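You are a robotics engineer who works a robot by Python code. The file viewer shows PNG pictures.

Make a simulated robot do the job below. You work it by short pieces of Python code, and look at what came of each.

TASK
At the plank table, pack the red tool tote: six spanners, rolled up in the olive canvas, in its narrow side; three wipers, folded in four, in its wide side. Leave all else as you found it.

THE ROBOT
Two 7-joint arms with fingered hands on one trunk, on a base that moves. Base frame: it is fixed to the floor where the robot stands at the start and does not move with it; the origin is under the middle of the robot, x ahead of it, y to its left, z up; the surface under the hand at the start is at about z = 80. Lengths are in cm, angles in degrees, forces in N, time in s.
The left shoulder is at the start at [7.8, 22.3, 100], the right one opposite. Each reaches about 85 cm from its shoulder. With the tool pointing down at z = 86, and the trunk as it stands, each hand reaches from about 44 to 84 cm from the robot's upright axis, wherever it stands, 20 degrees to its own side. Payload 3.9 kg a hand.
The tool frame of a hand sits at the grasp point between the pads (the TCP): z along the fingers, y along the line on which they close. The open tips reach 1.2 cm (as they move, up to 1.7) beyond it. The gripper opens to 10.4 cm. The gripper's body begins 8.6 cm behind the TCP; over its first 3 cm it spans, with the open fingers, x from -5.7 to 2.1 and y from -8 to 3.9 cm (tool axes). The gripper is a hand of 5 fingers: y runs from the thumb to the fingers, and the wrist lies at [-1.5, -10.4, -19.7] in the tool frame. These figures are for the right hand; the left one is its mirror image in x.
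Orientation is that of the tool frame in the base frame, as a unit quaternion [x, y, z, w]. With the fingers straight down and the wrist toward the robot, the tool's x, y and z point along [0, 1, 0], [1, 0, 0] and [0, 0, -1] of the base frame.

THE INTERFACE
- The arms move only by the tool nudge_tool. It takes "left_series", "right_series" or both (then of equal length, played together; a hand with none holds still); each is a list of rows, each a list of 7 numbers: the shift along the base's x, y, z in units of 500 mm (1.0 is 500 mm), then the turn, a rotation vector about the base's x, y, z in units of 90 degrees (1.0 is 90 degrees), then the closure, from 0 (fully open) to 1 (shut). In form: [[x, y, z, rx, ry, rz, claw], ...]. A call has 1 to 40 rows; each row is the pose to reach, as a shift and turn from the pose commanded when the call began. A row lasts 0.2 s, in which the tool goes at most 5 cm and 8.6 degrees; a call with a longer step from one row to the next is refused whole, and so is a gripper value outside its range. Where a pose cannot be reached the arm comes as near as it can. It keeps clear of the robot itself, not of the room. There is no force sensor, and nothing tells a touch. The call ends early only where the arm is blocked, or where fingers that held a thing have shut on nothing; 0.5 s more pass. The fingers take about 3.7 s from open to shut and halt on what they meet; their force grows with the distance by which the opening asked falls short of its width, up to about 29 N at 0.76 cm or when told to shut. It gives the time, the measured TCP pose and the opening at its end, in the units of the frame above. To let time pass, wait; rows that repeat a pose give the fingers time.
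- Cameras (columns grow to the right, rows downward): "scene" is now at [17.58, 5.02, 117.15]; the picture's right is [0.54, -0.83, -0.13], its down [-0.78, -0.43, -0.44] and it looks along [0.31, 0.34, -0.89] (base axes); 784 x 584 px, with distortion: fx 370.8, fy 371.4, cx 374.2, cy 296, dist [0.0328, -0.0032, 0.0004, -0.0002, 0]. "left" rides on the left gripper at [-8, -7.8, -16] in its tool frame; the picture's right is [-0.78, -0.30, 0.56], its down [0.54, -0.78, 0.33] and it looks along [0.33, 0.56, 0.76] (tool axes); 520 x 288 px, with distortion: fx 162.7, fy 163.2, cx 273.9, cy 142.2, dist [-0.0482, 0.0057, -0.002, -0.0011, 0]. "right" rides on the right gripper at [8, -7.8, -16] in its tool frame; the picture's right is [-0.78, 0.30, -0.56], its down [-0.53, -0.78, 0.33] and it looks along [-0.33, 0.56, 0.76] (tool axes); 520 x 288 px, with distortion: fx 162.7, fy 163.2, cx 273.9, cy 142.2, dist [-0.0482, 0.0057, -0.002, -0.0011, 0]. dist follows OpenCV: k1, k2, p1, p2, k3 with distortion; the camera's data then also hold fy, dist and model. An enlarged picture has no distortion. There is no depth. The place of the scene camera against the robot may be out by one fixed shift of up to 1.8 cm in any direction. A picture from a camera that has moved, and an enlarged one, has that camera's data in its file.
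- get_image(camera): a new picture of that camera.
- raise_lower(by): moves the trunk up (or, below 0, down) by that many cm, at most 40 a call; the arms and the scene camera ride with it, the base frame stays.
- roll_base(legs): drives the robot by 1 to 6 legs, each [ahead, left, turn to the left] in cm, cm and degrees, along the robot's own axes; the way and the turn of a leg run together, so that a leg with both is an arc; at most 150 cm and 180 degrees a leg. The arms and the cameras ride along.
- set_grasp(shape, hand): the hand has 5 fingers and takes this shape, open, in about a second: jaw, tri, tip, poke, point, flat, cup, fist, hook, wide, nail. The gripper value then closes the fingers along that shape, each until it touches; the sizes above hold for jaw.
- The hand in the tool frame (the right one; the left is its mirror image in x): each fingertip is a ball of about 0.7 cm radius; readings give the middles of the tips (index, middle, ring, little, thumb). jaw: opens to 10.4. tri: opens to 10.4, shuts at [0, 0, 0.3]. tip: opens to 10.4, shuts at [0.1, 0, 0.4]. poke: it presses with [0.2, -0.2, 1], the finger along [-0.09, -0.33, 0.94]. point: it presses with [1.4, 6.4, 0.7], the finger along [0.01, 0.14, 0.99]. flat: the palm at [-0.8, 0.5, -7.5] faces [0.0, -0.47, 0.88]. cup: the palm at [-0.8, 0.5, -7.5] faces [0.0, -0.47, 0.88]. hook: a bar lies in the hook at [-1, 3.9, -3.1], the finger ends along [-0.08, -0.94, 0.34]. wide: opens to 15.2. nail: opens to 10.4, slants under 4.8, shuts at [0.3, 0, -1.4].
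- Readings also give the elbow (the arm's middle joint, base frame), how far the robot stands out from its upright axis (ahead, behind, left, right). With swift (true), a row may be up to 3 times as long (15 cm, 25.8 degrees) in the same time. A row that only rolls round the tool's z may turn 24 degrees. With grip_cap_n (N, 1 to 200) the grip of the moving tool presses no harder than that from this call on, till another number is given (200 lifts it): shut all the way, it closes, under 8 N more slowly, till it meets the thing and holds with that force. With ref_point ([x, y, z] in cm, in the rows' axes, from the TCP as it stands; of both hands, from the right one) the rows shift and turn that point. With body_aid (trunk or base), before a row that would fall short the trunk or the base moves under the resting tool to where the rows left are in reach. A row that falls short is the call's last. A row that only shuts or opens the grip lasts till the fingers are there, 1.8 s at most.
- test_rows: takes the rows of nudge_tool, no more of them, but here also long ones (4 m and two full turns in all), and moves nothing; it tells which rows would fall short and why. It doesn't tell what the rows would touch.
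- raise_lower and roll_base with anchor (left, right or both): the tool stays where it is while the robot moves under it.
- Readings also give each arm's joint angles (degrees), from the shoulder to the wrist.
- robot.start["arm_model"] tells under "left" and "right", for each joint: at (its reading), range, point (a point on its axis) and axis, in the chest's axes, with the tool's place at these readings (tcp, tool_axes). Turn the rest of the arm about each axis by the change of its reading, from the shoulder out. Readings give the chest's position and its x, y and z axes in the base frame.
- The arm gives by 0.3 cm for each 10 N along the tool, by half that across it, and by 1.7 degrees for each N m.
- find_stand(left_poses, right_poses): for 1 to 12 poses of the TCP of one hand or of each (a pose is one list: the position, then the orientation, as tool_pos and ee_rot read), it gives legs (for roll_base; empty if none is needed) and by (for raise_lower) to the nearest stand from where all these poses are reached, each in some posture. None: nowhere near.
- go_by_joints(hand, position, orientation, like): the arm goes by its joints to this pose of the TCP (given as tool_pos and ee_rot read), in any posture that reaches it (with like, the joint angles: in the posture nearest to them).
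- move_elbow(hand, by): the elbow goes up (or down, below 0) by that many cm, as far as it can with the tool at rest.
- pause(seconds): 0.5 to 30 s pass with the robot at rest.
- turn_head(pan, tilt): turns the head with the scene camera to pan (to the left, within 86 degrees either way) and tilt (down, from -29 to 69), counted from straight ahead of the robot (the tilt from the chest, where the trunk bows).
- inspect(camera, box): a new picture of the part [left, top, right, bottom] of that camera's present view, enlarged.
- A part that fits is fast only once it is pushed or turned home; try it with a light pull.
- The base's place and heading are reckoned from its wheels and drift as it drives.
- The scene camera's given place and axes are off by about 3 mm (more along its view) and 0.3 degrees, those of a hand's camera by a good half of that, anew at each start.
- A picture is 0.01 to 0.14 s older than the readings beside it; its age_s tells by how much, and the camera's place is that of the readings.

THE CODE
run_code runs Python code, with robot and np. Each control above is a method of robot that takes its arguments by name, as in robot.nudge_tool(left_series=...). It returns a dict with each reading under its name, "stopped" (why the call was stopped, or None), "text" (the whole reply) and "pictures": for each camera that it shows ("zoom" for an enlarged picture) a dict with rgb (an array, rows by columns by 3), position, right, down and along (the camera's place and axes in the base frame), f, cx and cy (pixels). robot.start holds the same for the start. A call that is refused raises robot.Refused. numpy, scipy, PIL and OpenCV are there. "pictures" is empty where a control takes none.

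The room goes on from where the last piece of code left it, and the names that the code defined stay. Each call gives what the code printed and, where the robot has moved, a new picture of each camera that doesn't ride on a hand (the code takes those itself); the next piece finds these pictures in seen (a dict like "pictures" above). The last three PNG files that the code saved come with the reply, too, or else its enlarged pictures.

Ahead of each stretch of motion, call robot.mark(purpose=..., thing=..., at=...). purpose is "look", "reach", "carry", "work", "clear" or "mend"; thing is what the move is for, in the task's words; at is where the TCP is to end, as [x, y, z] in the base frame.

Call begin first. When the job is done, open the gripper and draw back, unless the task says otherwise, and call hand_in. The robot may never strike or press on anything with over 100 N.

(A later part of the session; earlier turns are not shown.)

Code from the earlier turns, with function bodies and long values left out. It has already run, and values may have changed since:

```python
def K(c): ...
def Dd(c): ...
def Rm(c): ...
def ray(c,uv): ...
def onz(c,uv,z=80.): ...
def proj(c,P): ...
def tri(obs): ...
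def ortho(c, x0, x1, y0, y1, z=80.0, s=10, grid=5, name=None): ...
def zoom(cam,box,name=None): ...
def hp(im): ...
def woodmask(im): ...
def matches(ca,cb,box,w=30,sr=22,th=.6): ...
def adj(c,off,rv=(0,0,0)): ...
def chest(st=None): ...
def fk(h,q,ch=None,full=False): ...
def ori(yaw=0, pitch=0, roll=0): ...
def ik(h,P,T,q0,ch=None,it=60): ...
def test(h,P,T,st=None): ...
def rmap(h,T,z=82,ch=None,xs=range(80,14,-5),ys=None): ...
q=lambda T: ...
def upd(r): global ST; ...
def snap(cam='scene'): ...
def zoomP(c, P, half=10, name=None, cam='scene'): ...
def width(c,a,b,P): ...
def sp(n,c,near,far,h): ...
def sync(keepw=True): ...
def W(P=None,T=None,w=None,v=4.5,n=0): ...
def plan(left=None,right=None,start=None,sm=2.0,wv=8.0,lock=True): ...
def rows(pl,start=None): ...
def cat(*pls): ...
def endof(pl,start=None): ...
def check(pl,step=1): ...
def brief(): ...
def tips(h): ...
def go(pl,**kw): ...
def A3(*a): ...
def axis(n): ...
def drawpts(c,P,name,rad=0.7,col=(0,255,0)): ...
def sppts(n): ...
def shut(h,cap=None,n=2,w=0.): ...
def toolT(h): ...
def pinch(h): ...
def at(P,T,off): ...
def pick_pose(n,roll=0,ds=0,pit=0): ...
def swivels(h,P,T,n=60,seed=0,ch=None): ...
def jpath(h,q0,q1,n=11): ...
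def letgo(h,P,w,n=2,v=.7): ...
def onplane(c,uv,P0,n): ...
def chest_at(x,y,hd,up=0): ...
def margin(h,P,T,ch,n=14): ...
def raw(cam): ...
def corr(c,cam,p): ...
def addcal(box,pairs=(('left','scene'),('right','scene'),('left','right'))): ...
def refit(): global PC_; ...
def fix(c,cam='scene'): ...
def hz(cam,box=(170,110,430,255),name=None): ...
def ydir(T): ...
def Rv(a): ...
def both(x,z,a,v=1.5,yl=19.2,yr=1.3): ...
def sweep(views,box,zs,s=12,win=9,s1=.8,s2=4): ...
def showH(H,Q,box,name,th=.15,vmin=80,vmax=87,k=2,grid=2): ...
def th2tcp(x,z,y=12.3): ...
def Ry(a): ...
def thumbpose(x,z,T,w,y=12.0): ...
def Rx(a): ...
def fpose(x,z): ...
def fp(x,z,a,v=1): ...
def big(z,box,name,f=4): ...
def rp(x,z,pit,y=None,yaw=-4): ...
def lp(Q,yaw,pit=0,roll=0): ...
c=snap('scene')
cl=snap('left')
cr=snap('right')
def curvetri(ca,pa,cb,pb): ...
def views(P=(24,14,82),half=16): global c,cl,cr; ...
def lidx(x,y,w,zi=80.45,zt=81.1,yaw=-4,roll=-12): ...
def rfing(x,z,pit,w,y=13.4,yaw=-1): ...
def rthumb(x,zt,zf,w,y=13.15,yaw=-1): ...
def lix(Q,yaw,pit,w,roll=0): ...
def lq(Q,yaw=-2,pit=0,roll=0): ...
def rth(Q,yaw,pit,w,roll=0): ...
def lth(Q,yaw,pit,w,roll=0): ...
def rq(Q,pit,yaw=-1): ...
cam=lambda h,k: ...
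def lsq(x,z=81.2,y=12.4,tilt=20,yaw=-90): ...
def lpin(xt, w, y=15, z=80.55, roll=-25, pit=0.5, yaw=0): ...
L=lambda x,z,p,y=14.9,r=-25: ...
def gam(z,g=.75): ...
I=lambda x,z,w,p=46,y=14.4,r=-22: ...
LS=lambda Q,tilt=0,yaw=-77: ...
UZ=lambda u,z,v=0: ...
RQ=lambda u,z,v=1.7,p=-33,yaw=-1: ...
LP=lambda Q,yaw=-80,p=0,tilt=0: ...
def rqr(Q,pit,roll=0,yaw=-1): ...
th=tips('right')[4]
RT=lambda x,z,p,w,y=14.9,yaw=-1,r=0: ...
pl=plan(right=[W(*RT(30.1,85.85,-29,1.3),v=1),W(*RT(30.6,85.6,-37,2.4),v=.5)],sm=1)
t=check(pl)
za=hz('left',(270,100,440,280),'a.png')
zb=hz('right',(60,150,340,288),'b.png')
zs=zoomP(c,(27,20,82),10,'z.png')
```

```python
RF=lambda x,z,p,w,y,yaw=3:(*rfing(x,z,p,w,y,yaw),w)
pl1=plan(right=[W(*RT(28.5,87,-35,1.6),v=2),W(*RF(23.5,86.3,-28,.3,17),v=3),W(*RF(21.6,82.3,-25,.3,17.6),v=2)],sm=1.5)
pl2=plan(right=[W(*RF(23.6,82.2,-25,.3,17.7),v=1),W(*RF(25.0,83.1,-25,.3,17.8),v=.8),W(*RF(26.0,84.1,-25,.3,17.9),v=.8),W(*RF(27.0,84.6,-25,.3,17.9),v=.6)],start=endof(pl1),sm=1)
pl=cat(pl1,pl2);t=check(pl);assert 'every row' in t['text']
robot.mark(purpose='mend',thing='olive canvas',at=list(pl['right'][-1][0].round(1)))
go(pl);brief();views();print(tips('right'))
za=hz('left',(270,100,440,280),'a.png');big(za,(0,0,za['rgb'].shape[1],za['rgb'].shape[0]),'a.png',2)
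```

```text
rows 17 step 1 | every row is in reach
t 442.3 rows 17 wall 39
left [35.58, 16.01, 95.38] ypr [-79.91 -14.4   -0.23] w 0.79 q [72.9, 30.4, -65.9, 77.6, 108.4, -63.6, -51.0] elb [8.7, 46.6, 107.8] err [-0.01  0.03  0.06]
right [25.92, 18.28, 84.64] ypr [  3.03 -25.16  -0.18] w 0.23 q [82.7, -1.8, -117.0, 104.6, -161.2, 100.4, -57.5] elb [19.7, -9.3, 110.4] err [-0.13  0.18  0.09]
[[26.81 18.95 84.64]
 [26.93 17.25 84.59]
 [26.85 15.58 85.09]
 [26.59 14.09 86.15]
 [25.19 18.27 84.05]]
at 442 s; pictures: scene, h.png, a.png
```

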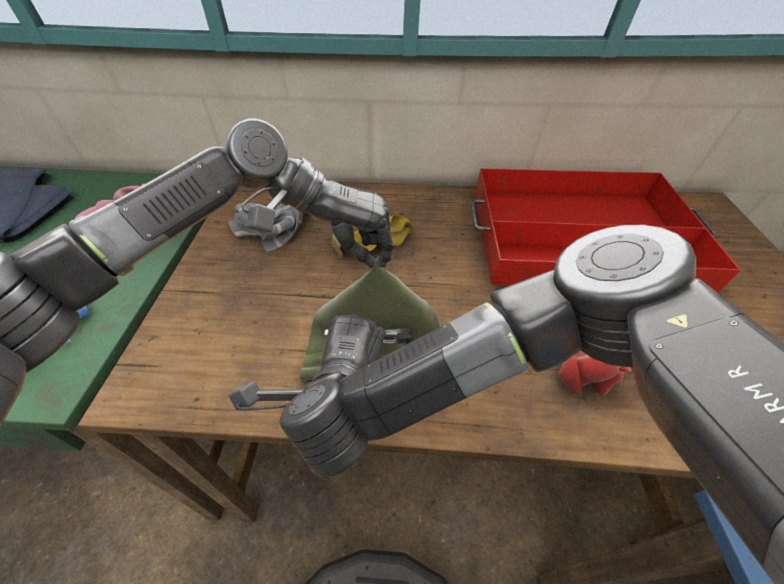

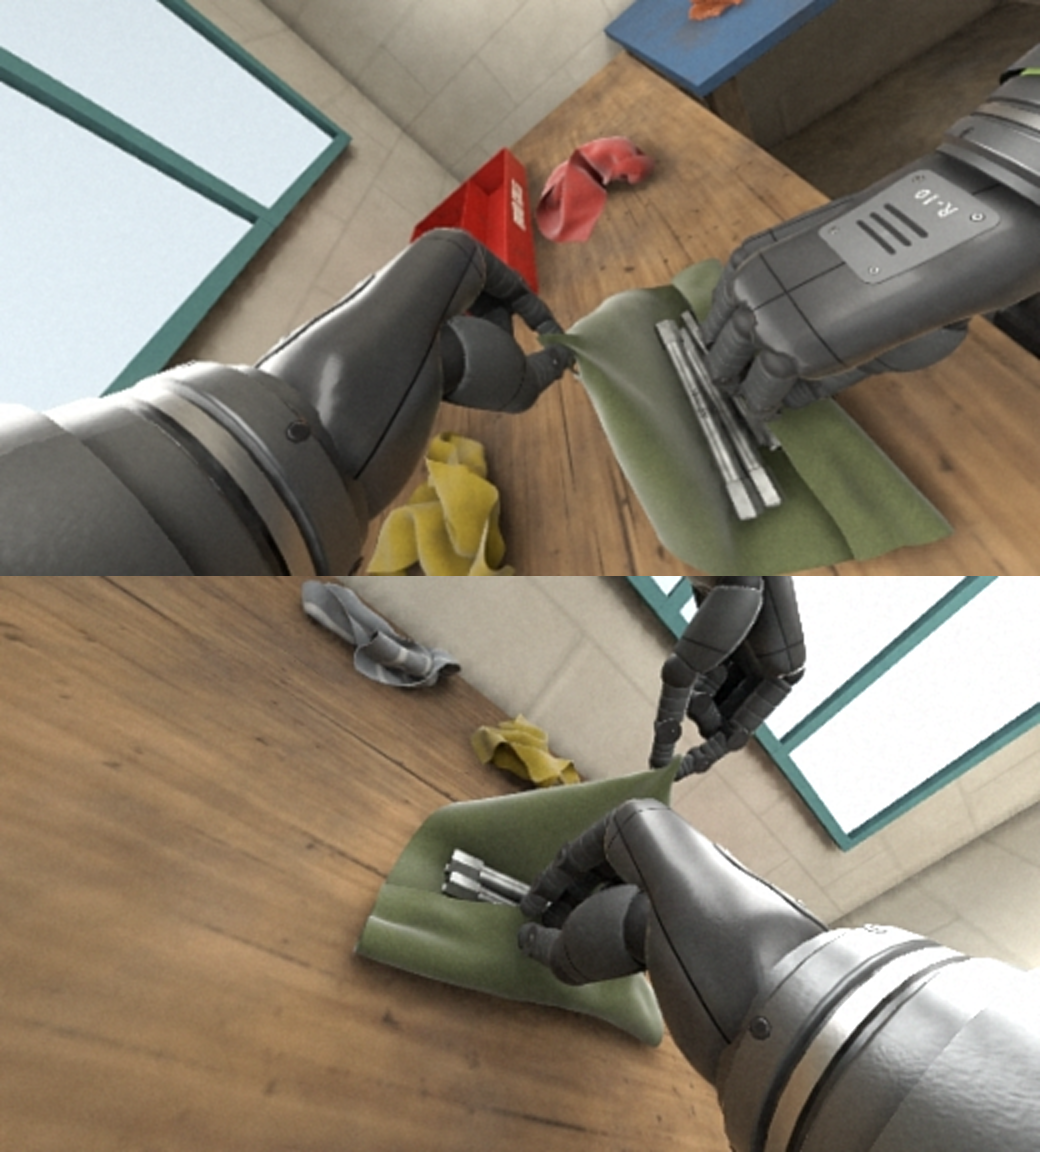

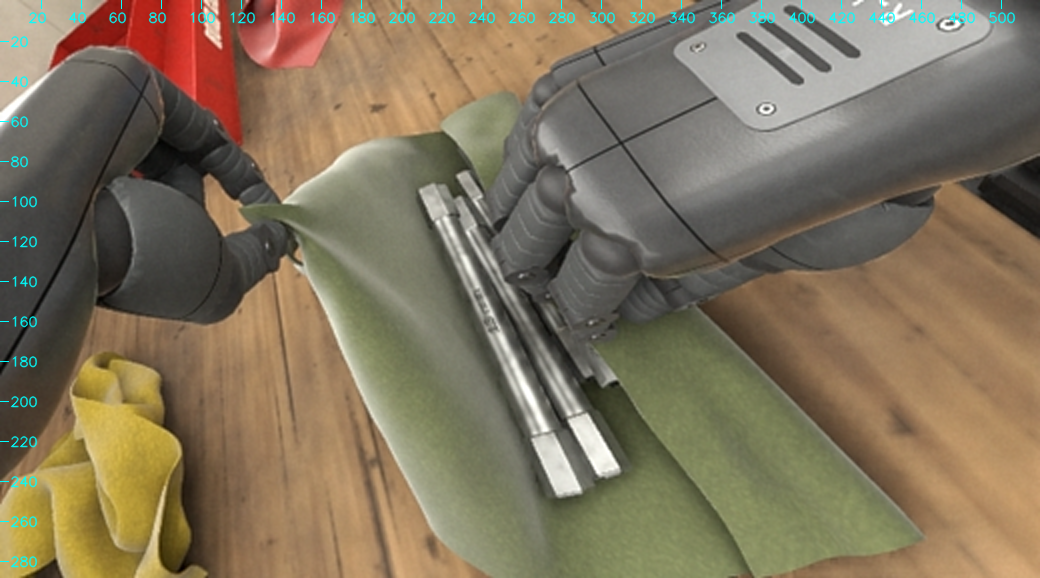

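```python
pl1=plan(right=[W(*RF(24.5,84.8,-29,.3,16.5,5),v=2),W(*RF(22.6,82.6,-33,.3,15.3,7),v=2),W(*RF(22.9,81.75,-33,.3,15.2,7),v=1),W(*RF(24.1,81.75,-33,.3,15.2,7),v=.8)],left=[W(n=1)]*4,sm=1)
pl2=plan(left=[W(*LP((32.5,15.9,96.3),-80,-8),v=.9),W(*LP((29.5,15.6,96.9),-80,-4),v=.8),W(*LP((26.8,15.3,96.7),-80,0),v=.8)],right=[W(n=1)]*3,start=endof(pl1),sm=1)
pl=cat(pl1,pl2);t=check(pl);assert 'every row' in t['text']
robot.mark(purpose='work',thing='olive canvas',at=list(pl['left'][-1][0].round(1)))
go(pl);brief();views();print(tips('right'))
za=hz('right',(140,100,340,230),'a.png');big(za,(0,0,za['rgb'].shape[1],za['rgb'].shape[0]),'a.png',2)
```

```text
rows 19 step 1 | every row is in reach
t 446.5 rows 19 wall 44
left [26.78, 15.33, 97.1] ypr [-79.79  -0.1   -0.12] w 0.79 q [80.3, 35.9, -73.5, 100.3, 97.6, -67.1, -26.2] elb [7.8, 49.1, 111.6] err [-0.02  0.03  0.07]
right [22.97, 15.5, 81.77] ypr [  7.1  -32.99   0.01] w 0.29 q [86.5, -8.4, -135.0, 109.6, -163.9, 104.6, -39.2] elb [19.2, -6.0, 112.1] err [-0.19  0.16  0.2 ]
[[23.77 16.11 81.92]
 [24.05 14.55 81.85]
 [24.02 12.86 82.32]
 [23.74 11.34 83.31]
 [22.33 15.45 81.09]]
at 447 s; pictures: scene, h.png, a.png
```

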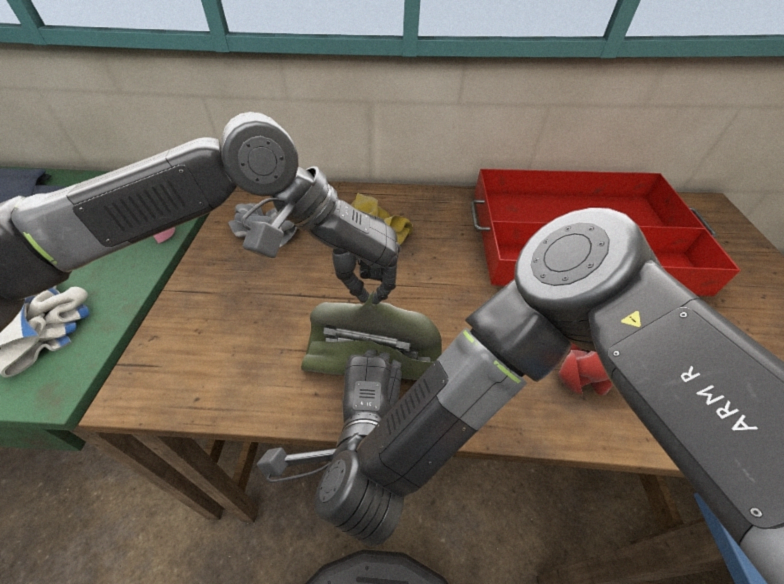

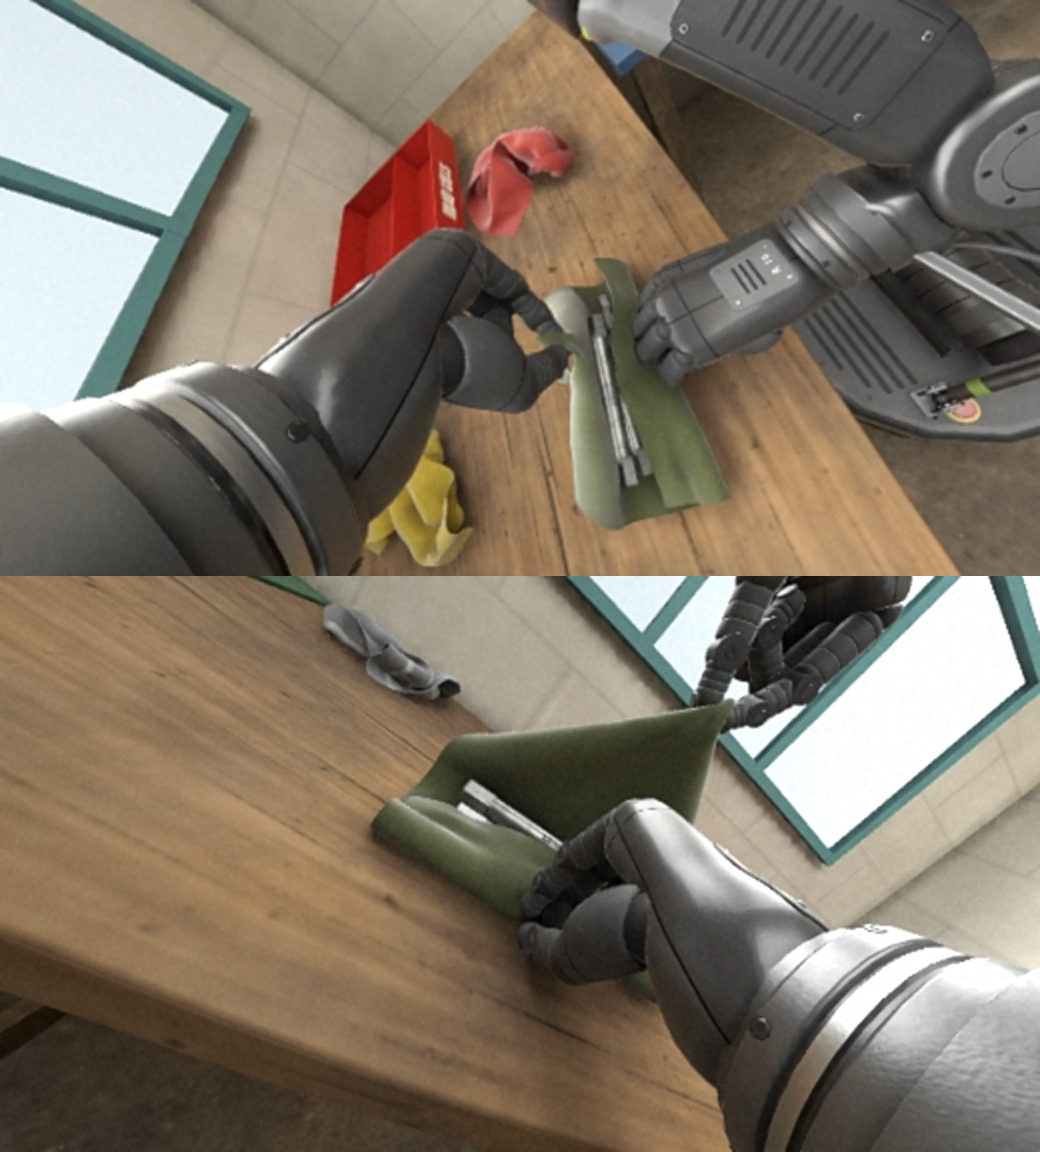

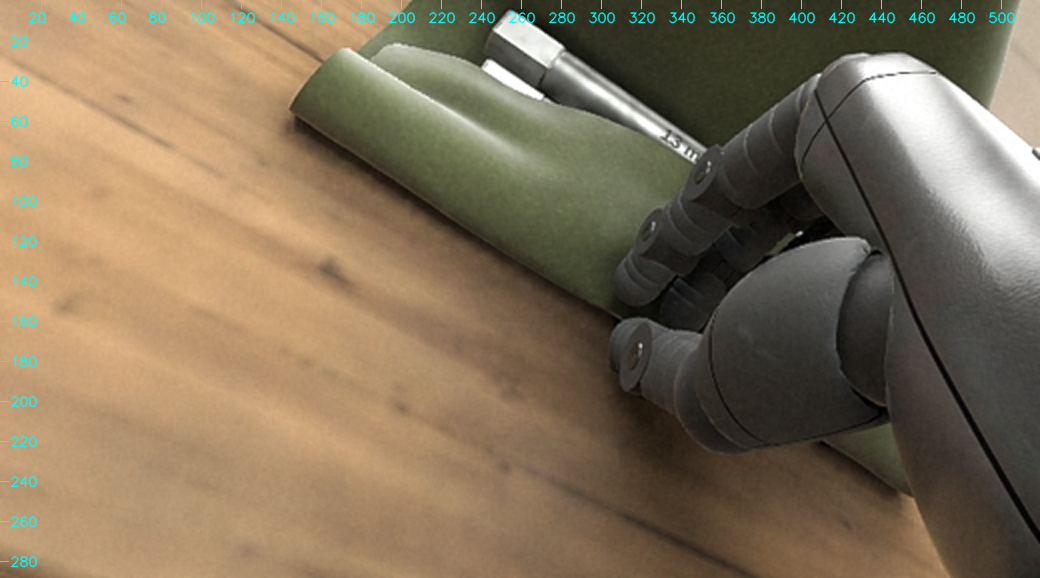

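```python
zs=zoomP(c,(28,15,83),15,'z.png')
zb=hz('left',(265,120,385,270),'b.png');big(zb,(0,0,zb['rgb'].shape[1],zb['rgb'].shape[0]),'b.png',2)
ortho(cl,16,38,-2,30,z=83,s=26,grid=2,name='o.png');print(cl['position'])
```

```text
[ 17.58  21.61 113.1 ]
at 447 s; pictures: z.png, b.png, o.png
```

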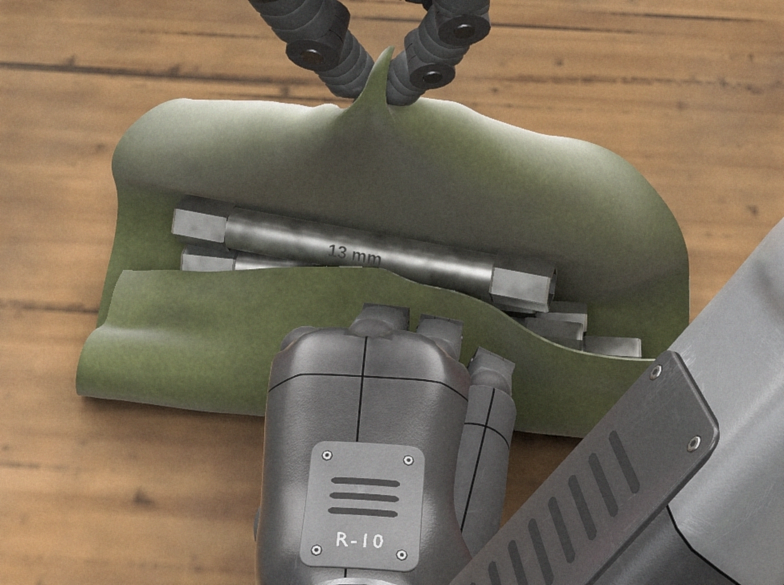

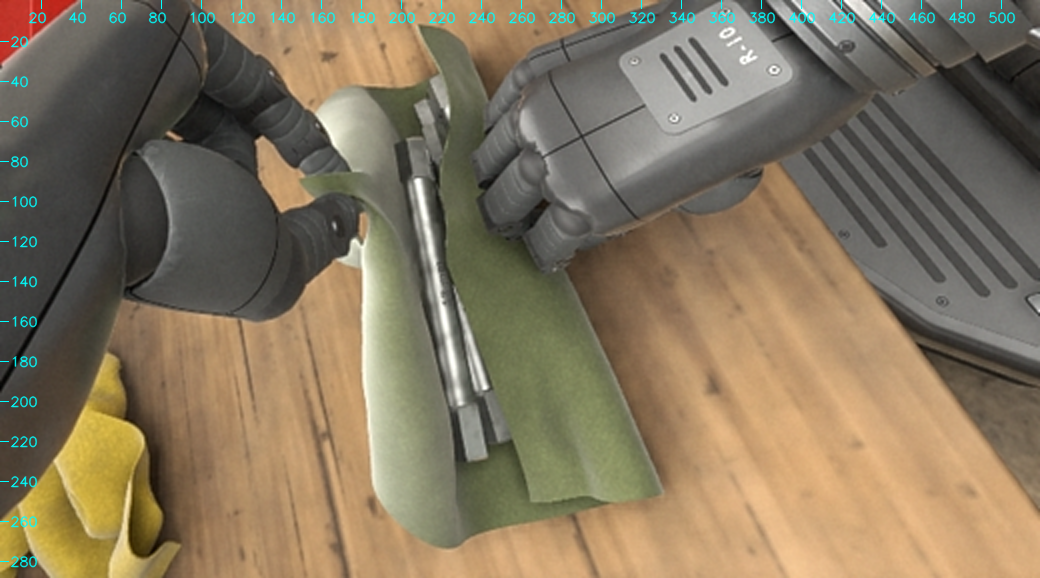

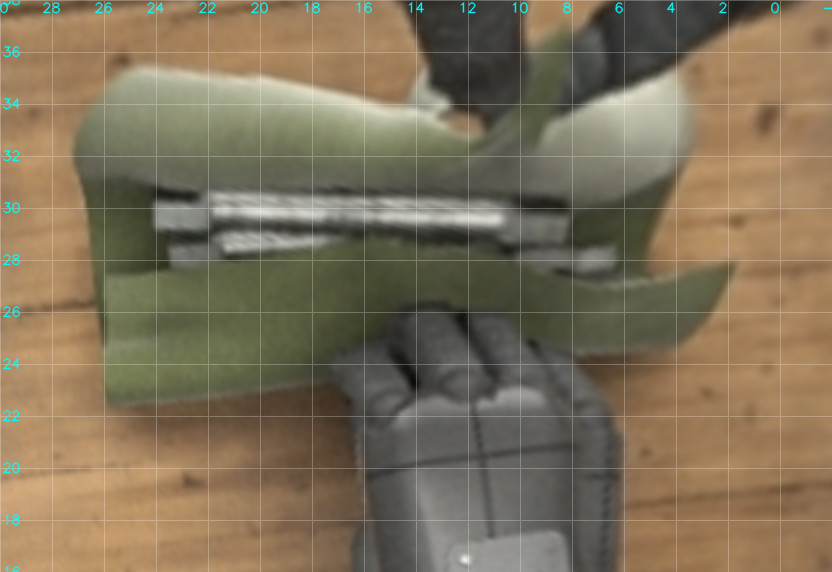

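```python
print('C',tri([(zs,(177,209)),(zb,(233,230))]),tri([(zs,(549,275)),(zb,(206,69))]))
pl1=plan(right=[W(*RF(22.2,83,-30,1,14.5,5),v=1.5),W((21,5,88),ori(0,-22),2.5,v=4)],left=[W(n=1)]*2,sm=1)
pl2=plan(left=[W(*LP((22.2,15.3,94.4),-80,0,-8),v=2),W(*LP((19.2,15.3,90.1),-82,0,-18),v=2),W(*LP((18.2,15.3,85.3),-84,0,-28),v=2),W(*LP((18.7,15.3,82.0),-85,0,-35),v=1.5)],
         right=[W((24,-3,91),ori(0,-8),4.3),W((28,-3,92),ori(0,5),6),W((29,3,92),ori(0,15),7.5),W((27.5,11,90),ori(0,17),8.6)],start=endof(pl1),sm=1.5)
pl=cat(pl1,pl2);t=check(pl)
for a,b in list(zip(pl['left'],pl['right']))[::2]: print(a[0].round(0),cam('left',a).round(0),b[0].round(0),cam('right',b).round(0))
```

```text
C (array([30.13, 24.13, 83.43]), [0.045089822858141435, 0.04508982285814041]) (array([28.29,  9.33, 85.32]), [0.11601715310493005, 0.11601715310492408])
rows 19 step 1 | every row is in reach
[27. 15. 97.] [ 18.  22. 113.] [23. 15. 82.] [ 7. 21. 91.]
[27. 15. 97.] [ 18.  22. 113.] [21. 13. 84.] [ 6. 20. 94.]
[27. 15. 97.] [ 18.  22. 113.] [21.  7. 87.] [ 7. 14. 99.]
[26. 15. 97.] [ 17.  22. 113.] [21.  4. 88.] [  8.  12. 101.]
[24. 15. 95.] [ 13.  21. 111.] [23. -0. 90.] [ 12.   8. 104.]
[21. 15. 93.] [  9.  21. 108.] [25. -3. 91.] [ 16.   5. 107.]
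[19. 15. 91.] [  6.  21. 103.] [28. -3. 92.] [ 21.   5. 108.]
[18. 15. 87.] [ 4. 21. 98.] [29.  1. 92.] [ 24.   9. 109.]
[18. 15. 84.] [ 2. 22. 94.] [28.  7. 91.] [ 25.  15. 109.]
[19. 15. 82.] [ 2. 22. 91.] [28. 11. 90.] [ 25.  19. 108.]
at 447 s; pictures: scene
```

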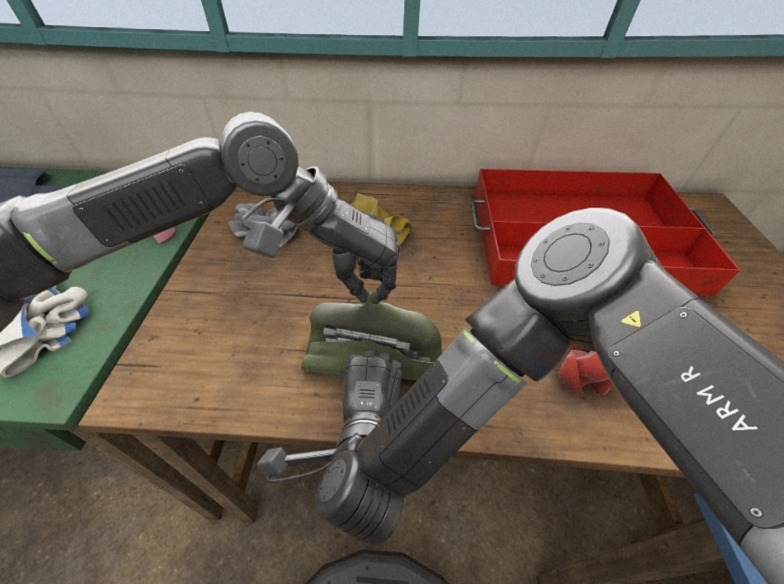

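```python
robot.mark(purpose='work',thing='olive canvas',at=list(pl['left'][-1][0].round(1)))
go(pl);brief();views()
zs=zoomP(c,(26,15,83),16,'z.png')
```

```text
t 451.7 rows 19 wall 39
left [18.45, 15.26, 82.41] ypr [-85.03  -0.25  35.05] w 0.79 q [52.6, 48.3, -85.6, 130.3, 24.2, -45.3, -9.4] elb [-2.0, 53.5, 102.0] err [-0.06 -0.02  0.14]
right [27.35, 11.17, 90.1] ypr [ 0.25 17.07  0.04] w 8.62 q [105.6, 14.4, -114.1, 100.5, -101.9, 68.2, -83.7] elb [20.3, -18.5, 123.3] err [-0.15  0.17  0.1 ]
at 452 s; pictures: scene, h.png, z.png
```

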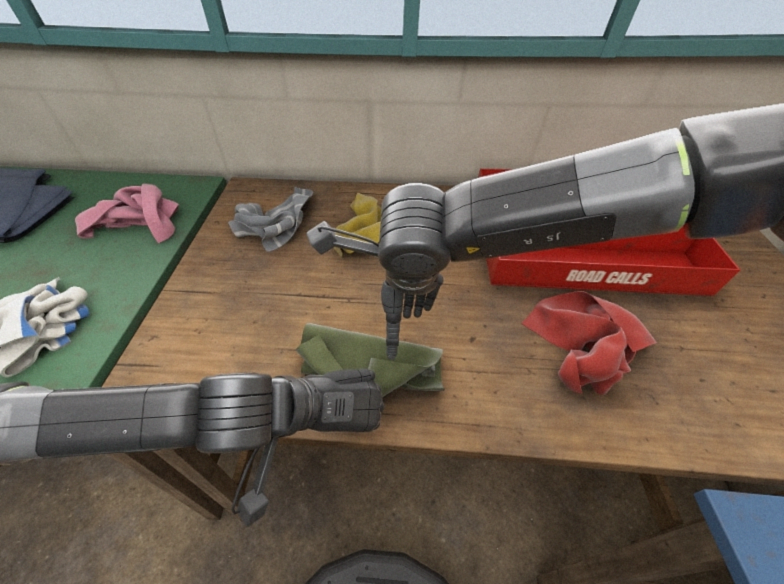

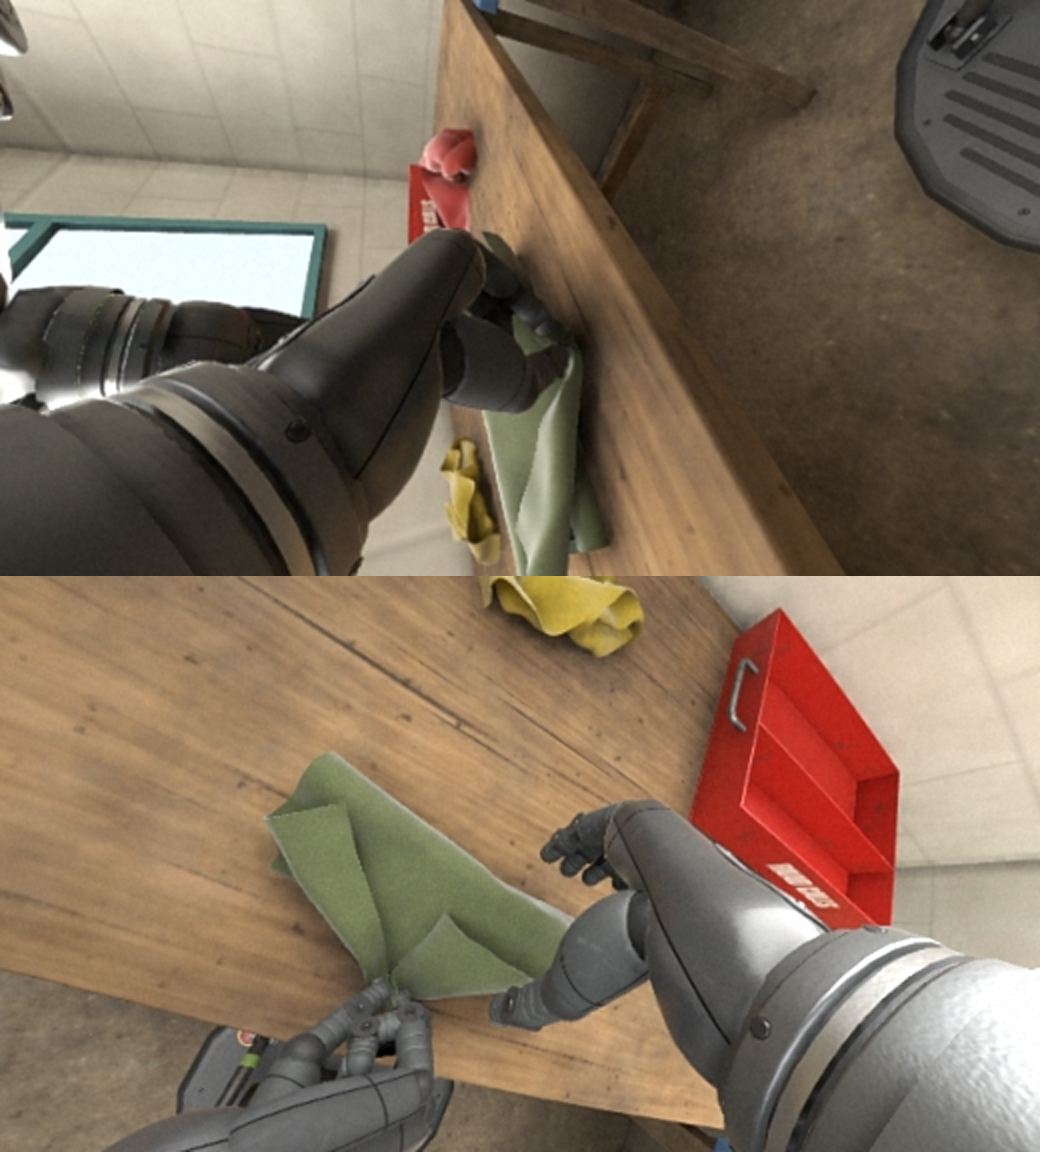

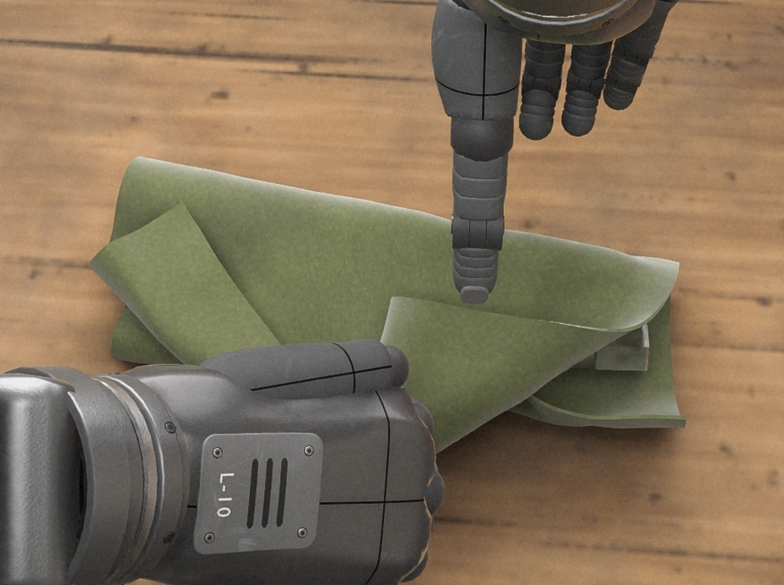

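```python
za=hz('right',(125,75,315,235),'a.png');big(za,(0,0,za['rgb'].shape[1],za['rgb'].shape[0]),'a.png',2)
zr=zoomP(c,(26,6,83),7,'z.png')
print('L corner',tri([(zs,(183,204)),(cr,(171.5,114))]))
print('R corner',tri([(zs,(392,297)),(cr,(223,168))]))
print('L foldend',tri([(zs,(90,263)),(cr,(133,121))]))
print('far left',tri([(zs,(135,157)),(cr,(164,88))]))
ortho(c,14,38,-2,30,z=82,s=24,grid=2,name='o.png');
```

```text
L corner (array([27.97, 24.42, 84.16]), [0.003990423005724958, 0.003990423005726842])
R corner (array([25.36, 15.04, 83.74]), [0.07084656603263598, 0.07084656603262979])
L foldend (array([24.87, 27.5 , 83.42]), [0.07297568039639941, 0.07297568039639797])
far left (array([30.44, 27.31, 83.47]), [0.1019143342144744, 0.10191433421445409])
at 452 s; pictures: a.png, z.png, o.png
```

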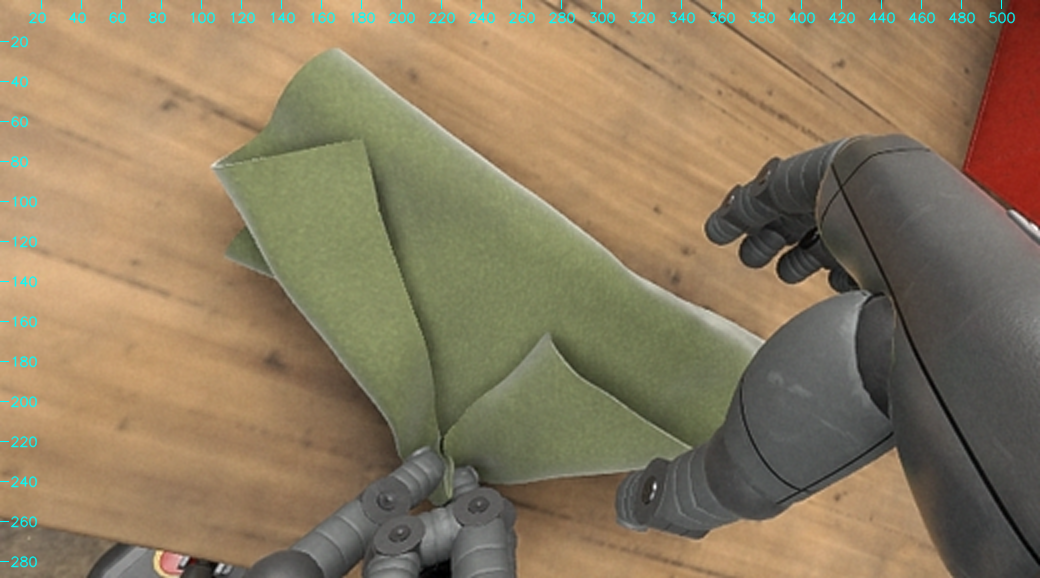

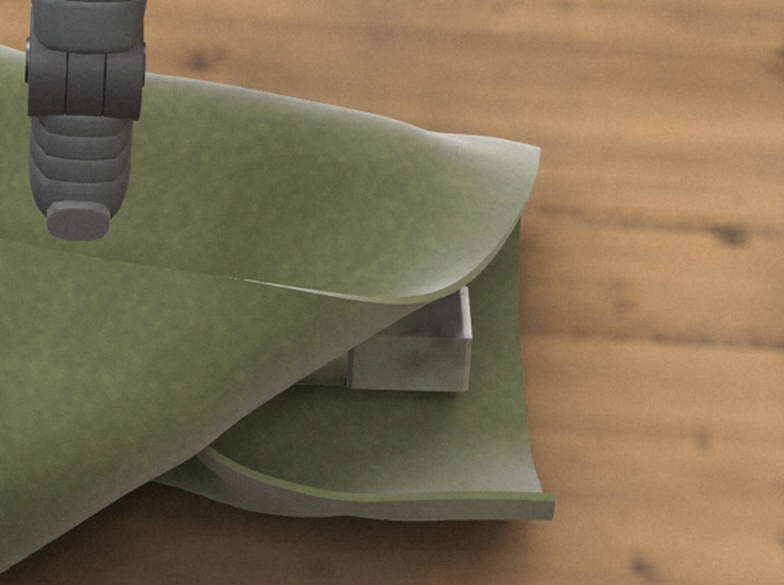

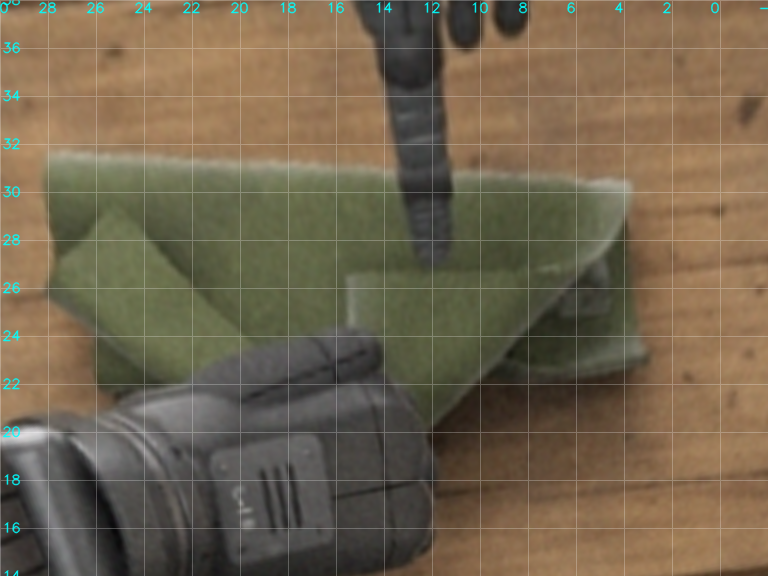

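```python
zb=hz('right',(190,140,290,225),'b.png');big(zb,(0,0,zb['rgb'].shape[1],zb['rgb'].shape[0]),'b.png',2)
zq=zoomP(c,(26,13,83),8);zl=zoomP(c,(26,23,83),8)
zc=hz('right',(130,80,230,190))
box=(18,33,2,30)
H,Q,_=sweep([zs,za],box,np.arange(80,87.5,.1),s=14);showH(H,Q,box,'d.png',.15,80,87,2,1)
print('side edge');curvetri(zs,[(420,301),(500,313),(540,320),(580,327),(610,331)],za,[(274,166),(280,180),(290,190),(310,201),(345,223),(380,245)])
print('L edge');curvetri(zs,[(200,232),(230,280),(270,335)],za,[(181,70),(187,100),(200,135),(212,170),(217,205)])
```

```text
side edge
(420, 301) [24.5 13.7 85.3] 0.0
(500, 313) [24.2 10.5 85.7] 0.01
(540, 320) [24.1  9.  85.9] 0.0
(580, 327) [24.   7.4 86. ] 0.0
(610, 331) [23.9  6.3 86.2] 0.02
L edge
(200, 232) [27.1 23.5 83.6] 0.0
(230, 280) [25.6 21.9 82.7] 0.0
(270, 335) [23.8 19.7 82. ] 0.0
at 452 s; pictures: b.png, d.png
```

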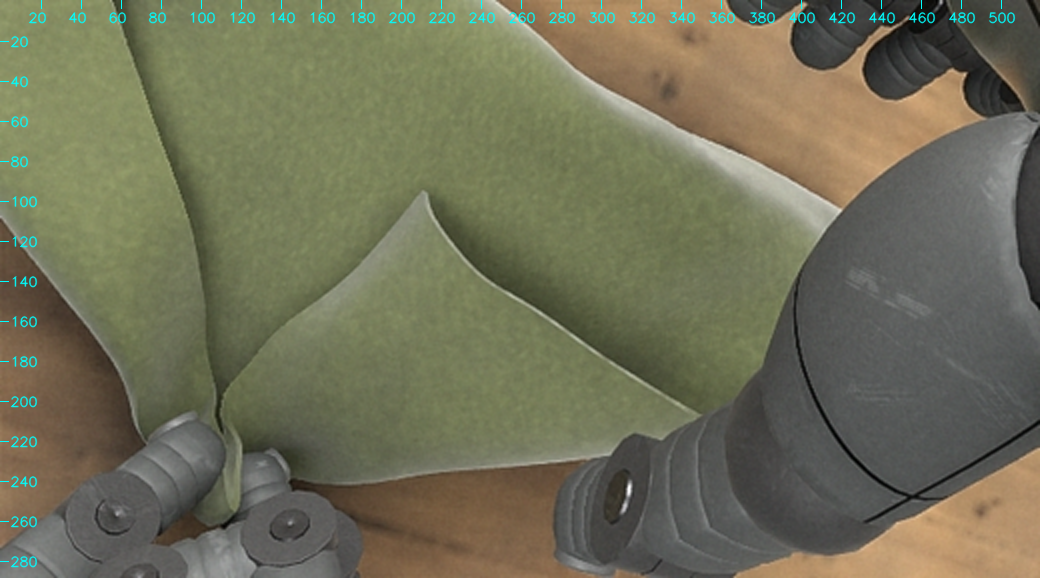

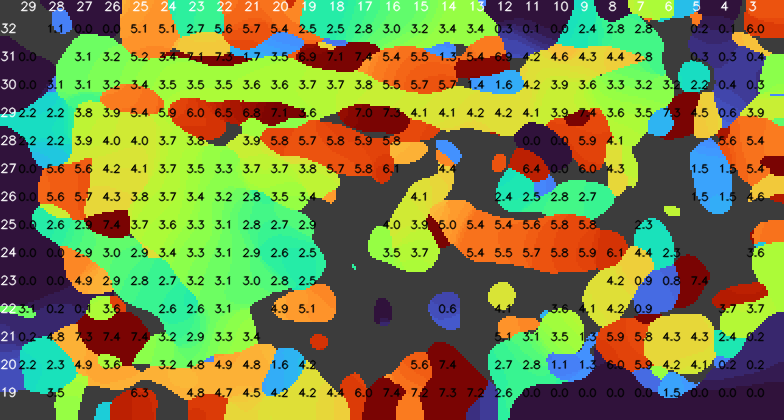

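```python
pl=plan(right=[W(*RF(29,87,44,6.2,10.8,5),v=2.5),W(*RF(27,85.3,48,6,10.8,8),v=1.5),W(*RF(24.8,84.8,48,6,10.5,12),v=1.5),W(*RF(22.3,84.6,48,6,9.0,18),v=1.5),W(*RF(19.3,84.2,48,6,6.8,22),v=1.8),W(*RF(16.6,83.7,48,6,4.9,22),v=1.8),W(*RF(16.5,88,42,6.5,3,18),v=2.5)],sm=1.2)
t=check(pl)
for k in pl['right'][::2]: print(k[0].round(0),cam('right',k).round(0),(k[0]+k[1]@A3(0,-4,0)).round(0))
```

```text
rows 17 step 1 | every row is in reach
[27. 11. 90.] [ 25.  19. 108.] [24. 11. 91.]
[27. 11. 90.] [ 28.  19. 108.] [24. 11. 92.]
[26. 11. 90.] [ 31.  19. 107.] [23. 11. 93.]
[24. 11. 88.] [ 30.  20. 105.] [22. 10. 91.]
[22. 10. 88.] [ 26.  19. 104.] [19.  9. 91.]
[19.  8. 87.] [ 23.  18. 104.] [17.  7. 90.]
[16.  6. 87.] [ 20.  16. 104.] [14.  5. 90.]
[14.  4. 88.] [ 17.  13. 105.] [12.  3. 91.]
[14.  2. 91.] [ 16.  12. 108.] [11.  1. 94.]
at 452 s; pictures: scene
```

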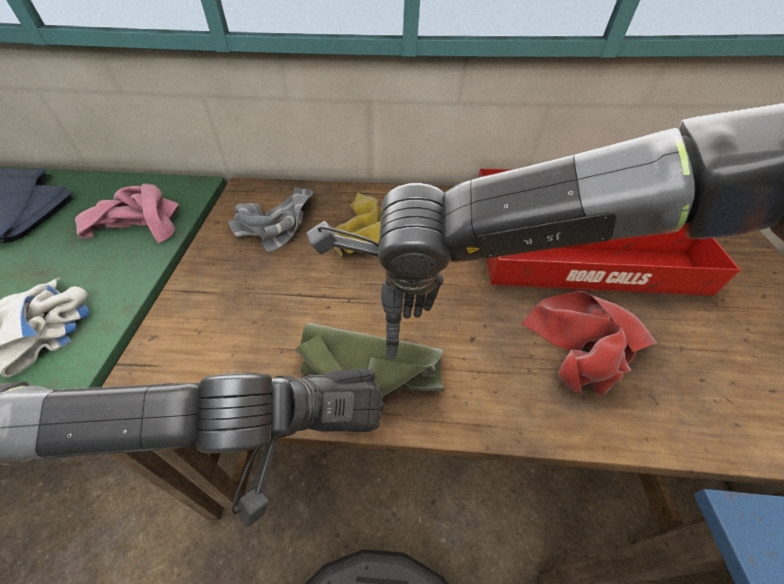

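```python
robot.mark(purpose='work',thing='olive canvas',at=list(pl['right'][-1][0].round(1)))
go(pl);brief();views()
zs=zoomP(c,(24,13,83),16,'z.png')
```

```text
t 455.9 rows 17 wall 38
left [18.46, 15.24, 82.41] ypr [-85.03  -0.25  35.05] w 0.79 q [52.6, 48.2, -85.7, 130.1, 24.3, -45.2, -9.4] elb [-2.0, 53.5, 102.1] err [-0.05 -0.04  0.14]
right [13.7, 2.56, 91.08] ypr [17.71 41.98 -0.18] w 6.5 q [103.7, 28.1, -110.4, 117.0, -82.8, 73.6, -105.7] elb [19.0, -26.1, 122.0] err [-0.14  0.16  0.16]
at 456 s; pictures: scene, h.png, z.png
```

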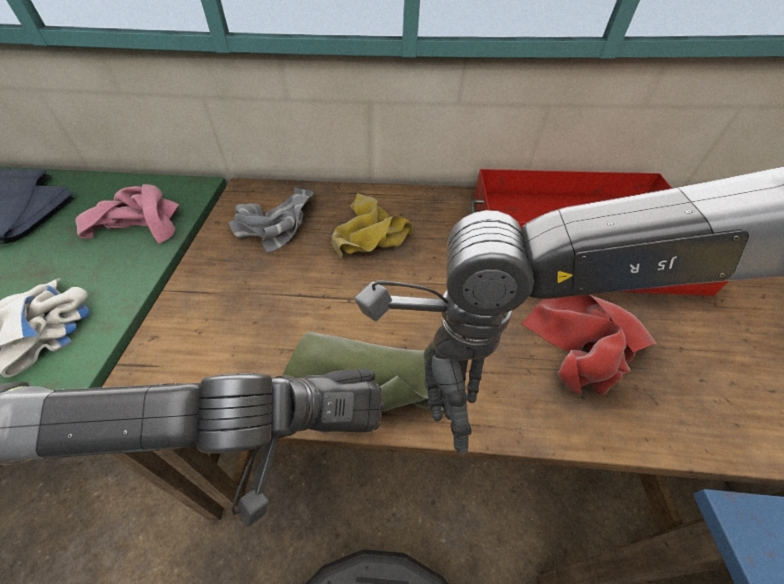

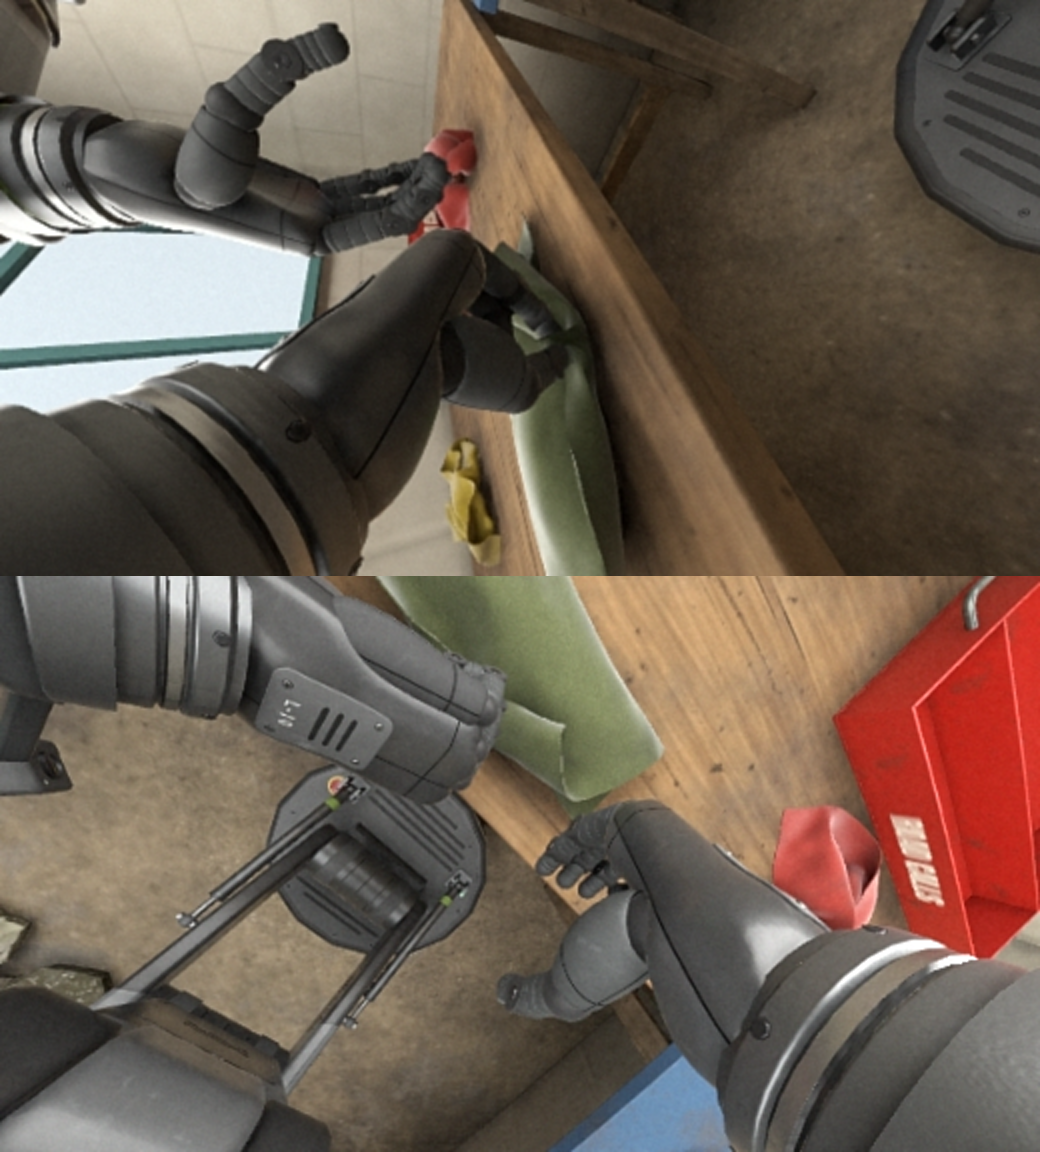

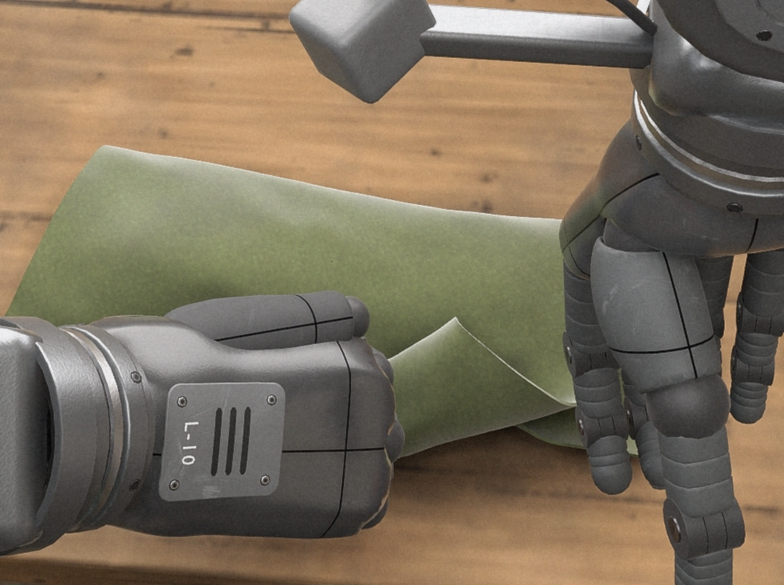

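```python
pl=plan(right=[W((19,4,92),ori(10,32),7.3,v=3.5),W((26.5,10,90),ori(0,20),8.6,v=3.5)],sm=1.2)
t=check(pl);assert 'every row' in t['text']
robot.mark(purpose='reach',thing='olive canvas',at=[26.5,10,90])
go(pl);brief();views()
zs=zoomP(c,(24,15,83),16,'z.png')
za=hz('right',(115,75,315,245),'a.png');big(za,(0,0,za['rgb'].shape[1],za['rgb'].shape[0]),'a.png',2)
```

```text
rows 6 step 1 | every row is in reach
t 457.6 rows 6 wall 16
left [18.44, 15.26, 82.41] ypr [-85.03  -0.25  35.05] w 0.79 q [52.7, 48.3, -85.6, 130.4, 24.4, -45.4, -9.4] elb [-1.99, 53.5, 102.0] err [-0.07 -0.02  0.14]
right [26.39, 10.16, 90.14] ypr [ 0.   20.04  0.  ] w 8.68 q [104.4, 16.8, -112.1, 101.8, -100.3, 70.0, -85.5] elb [20.3, -19.8, 122.6] err [-0.11  0.16  0.14]
at 458 s; pictures: scene, h.png, z.png, a.png
```

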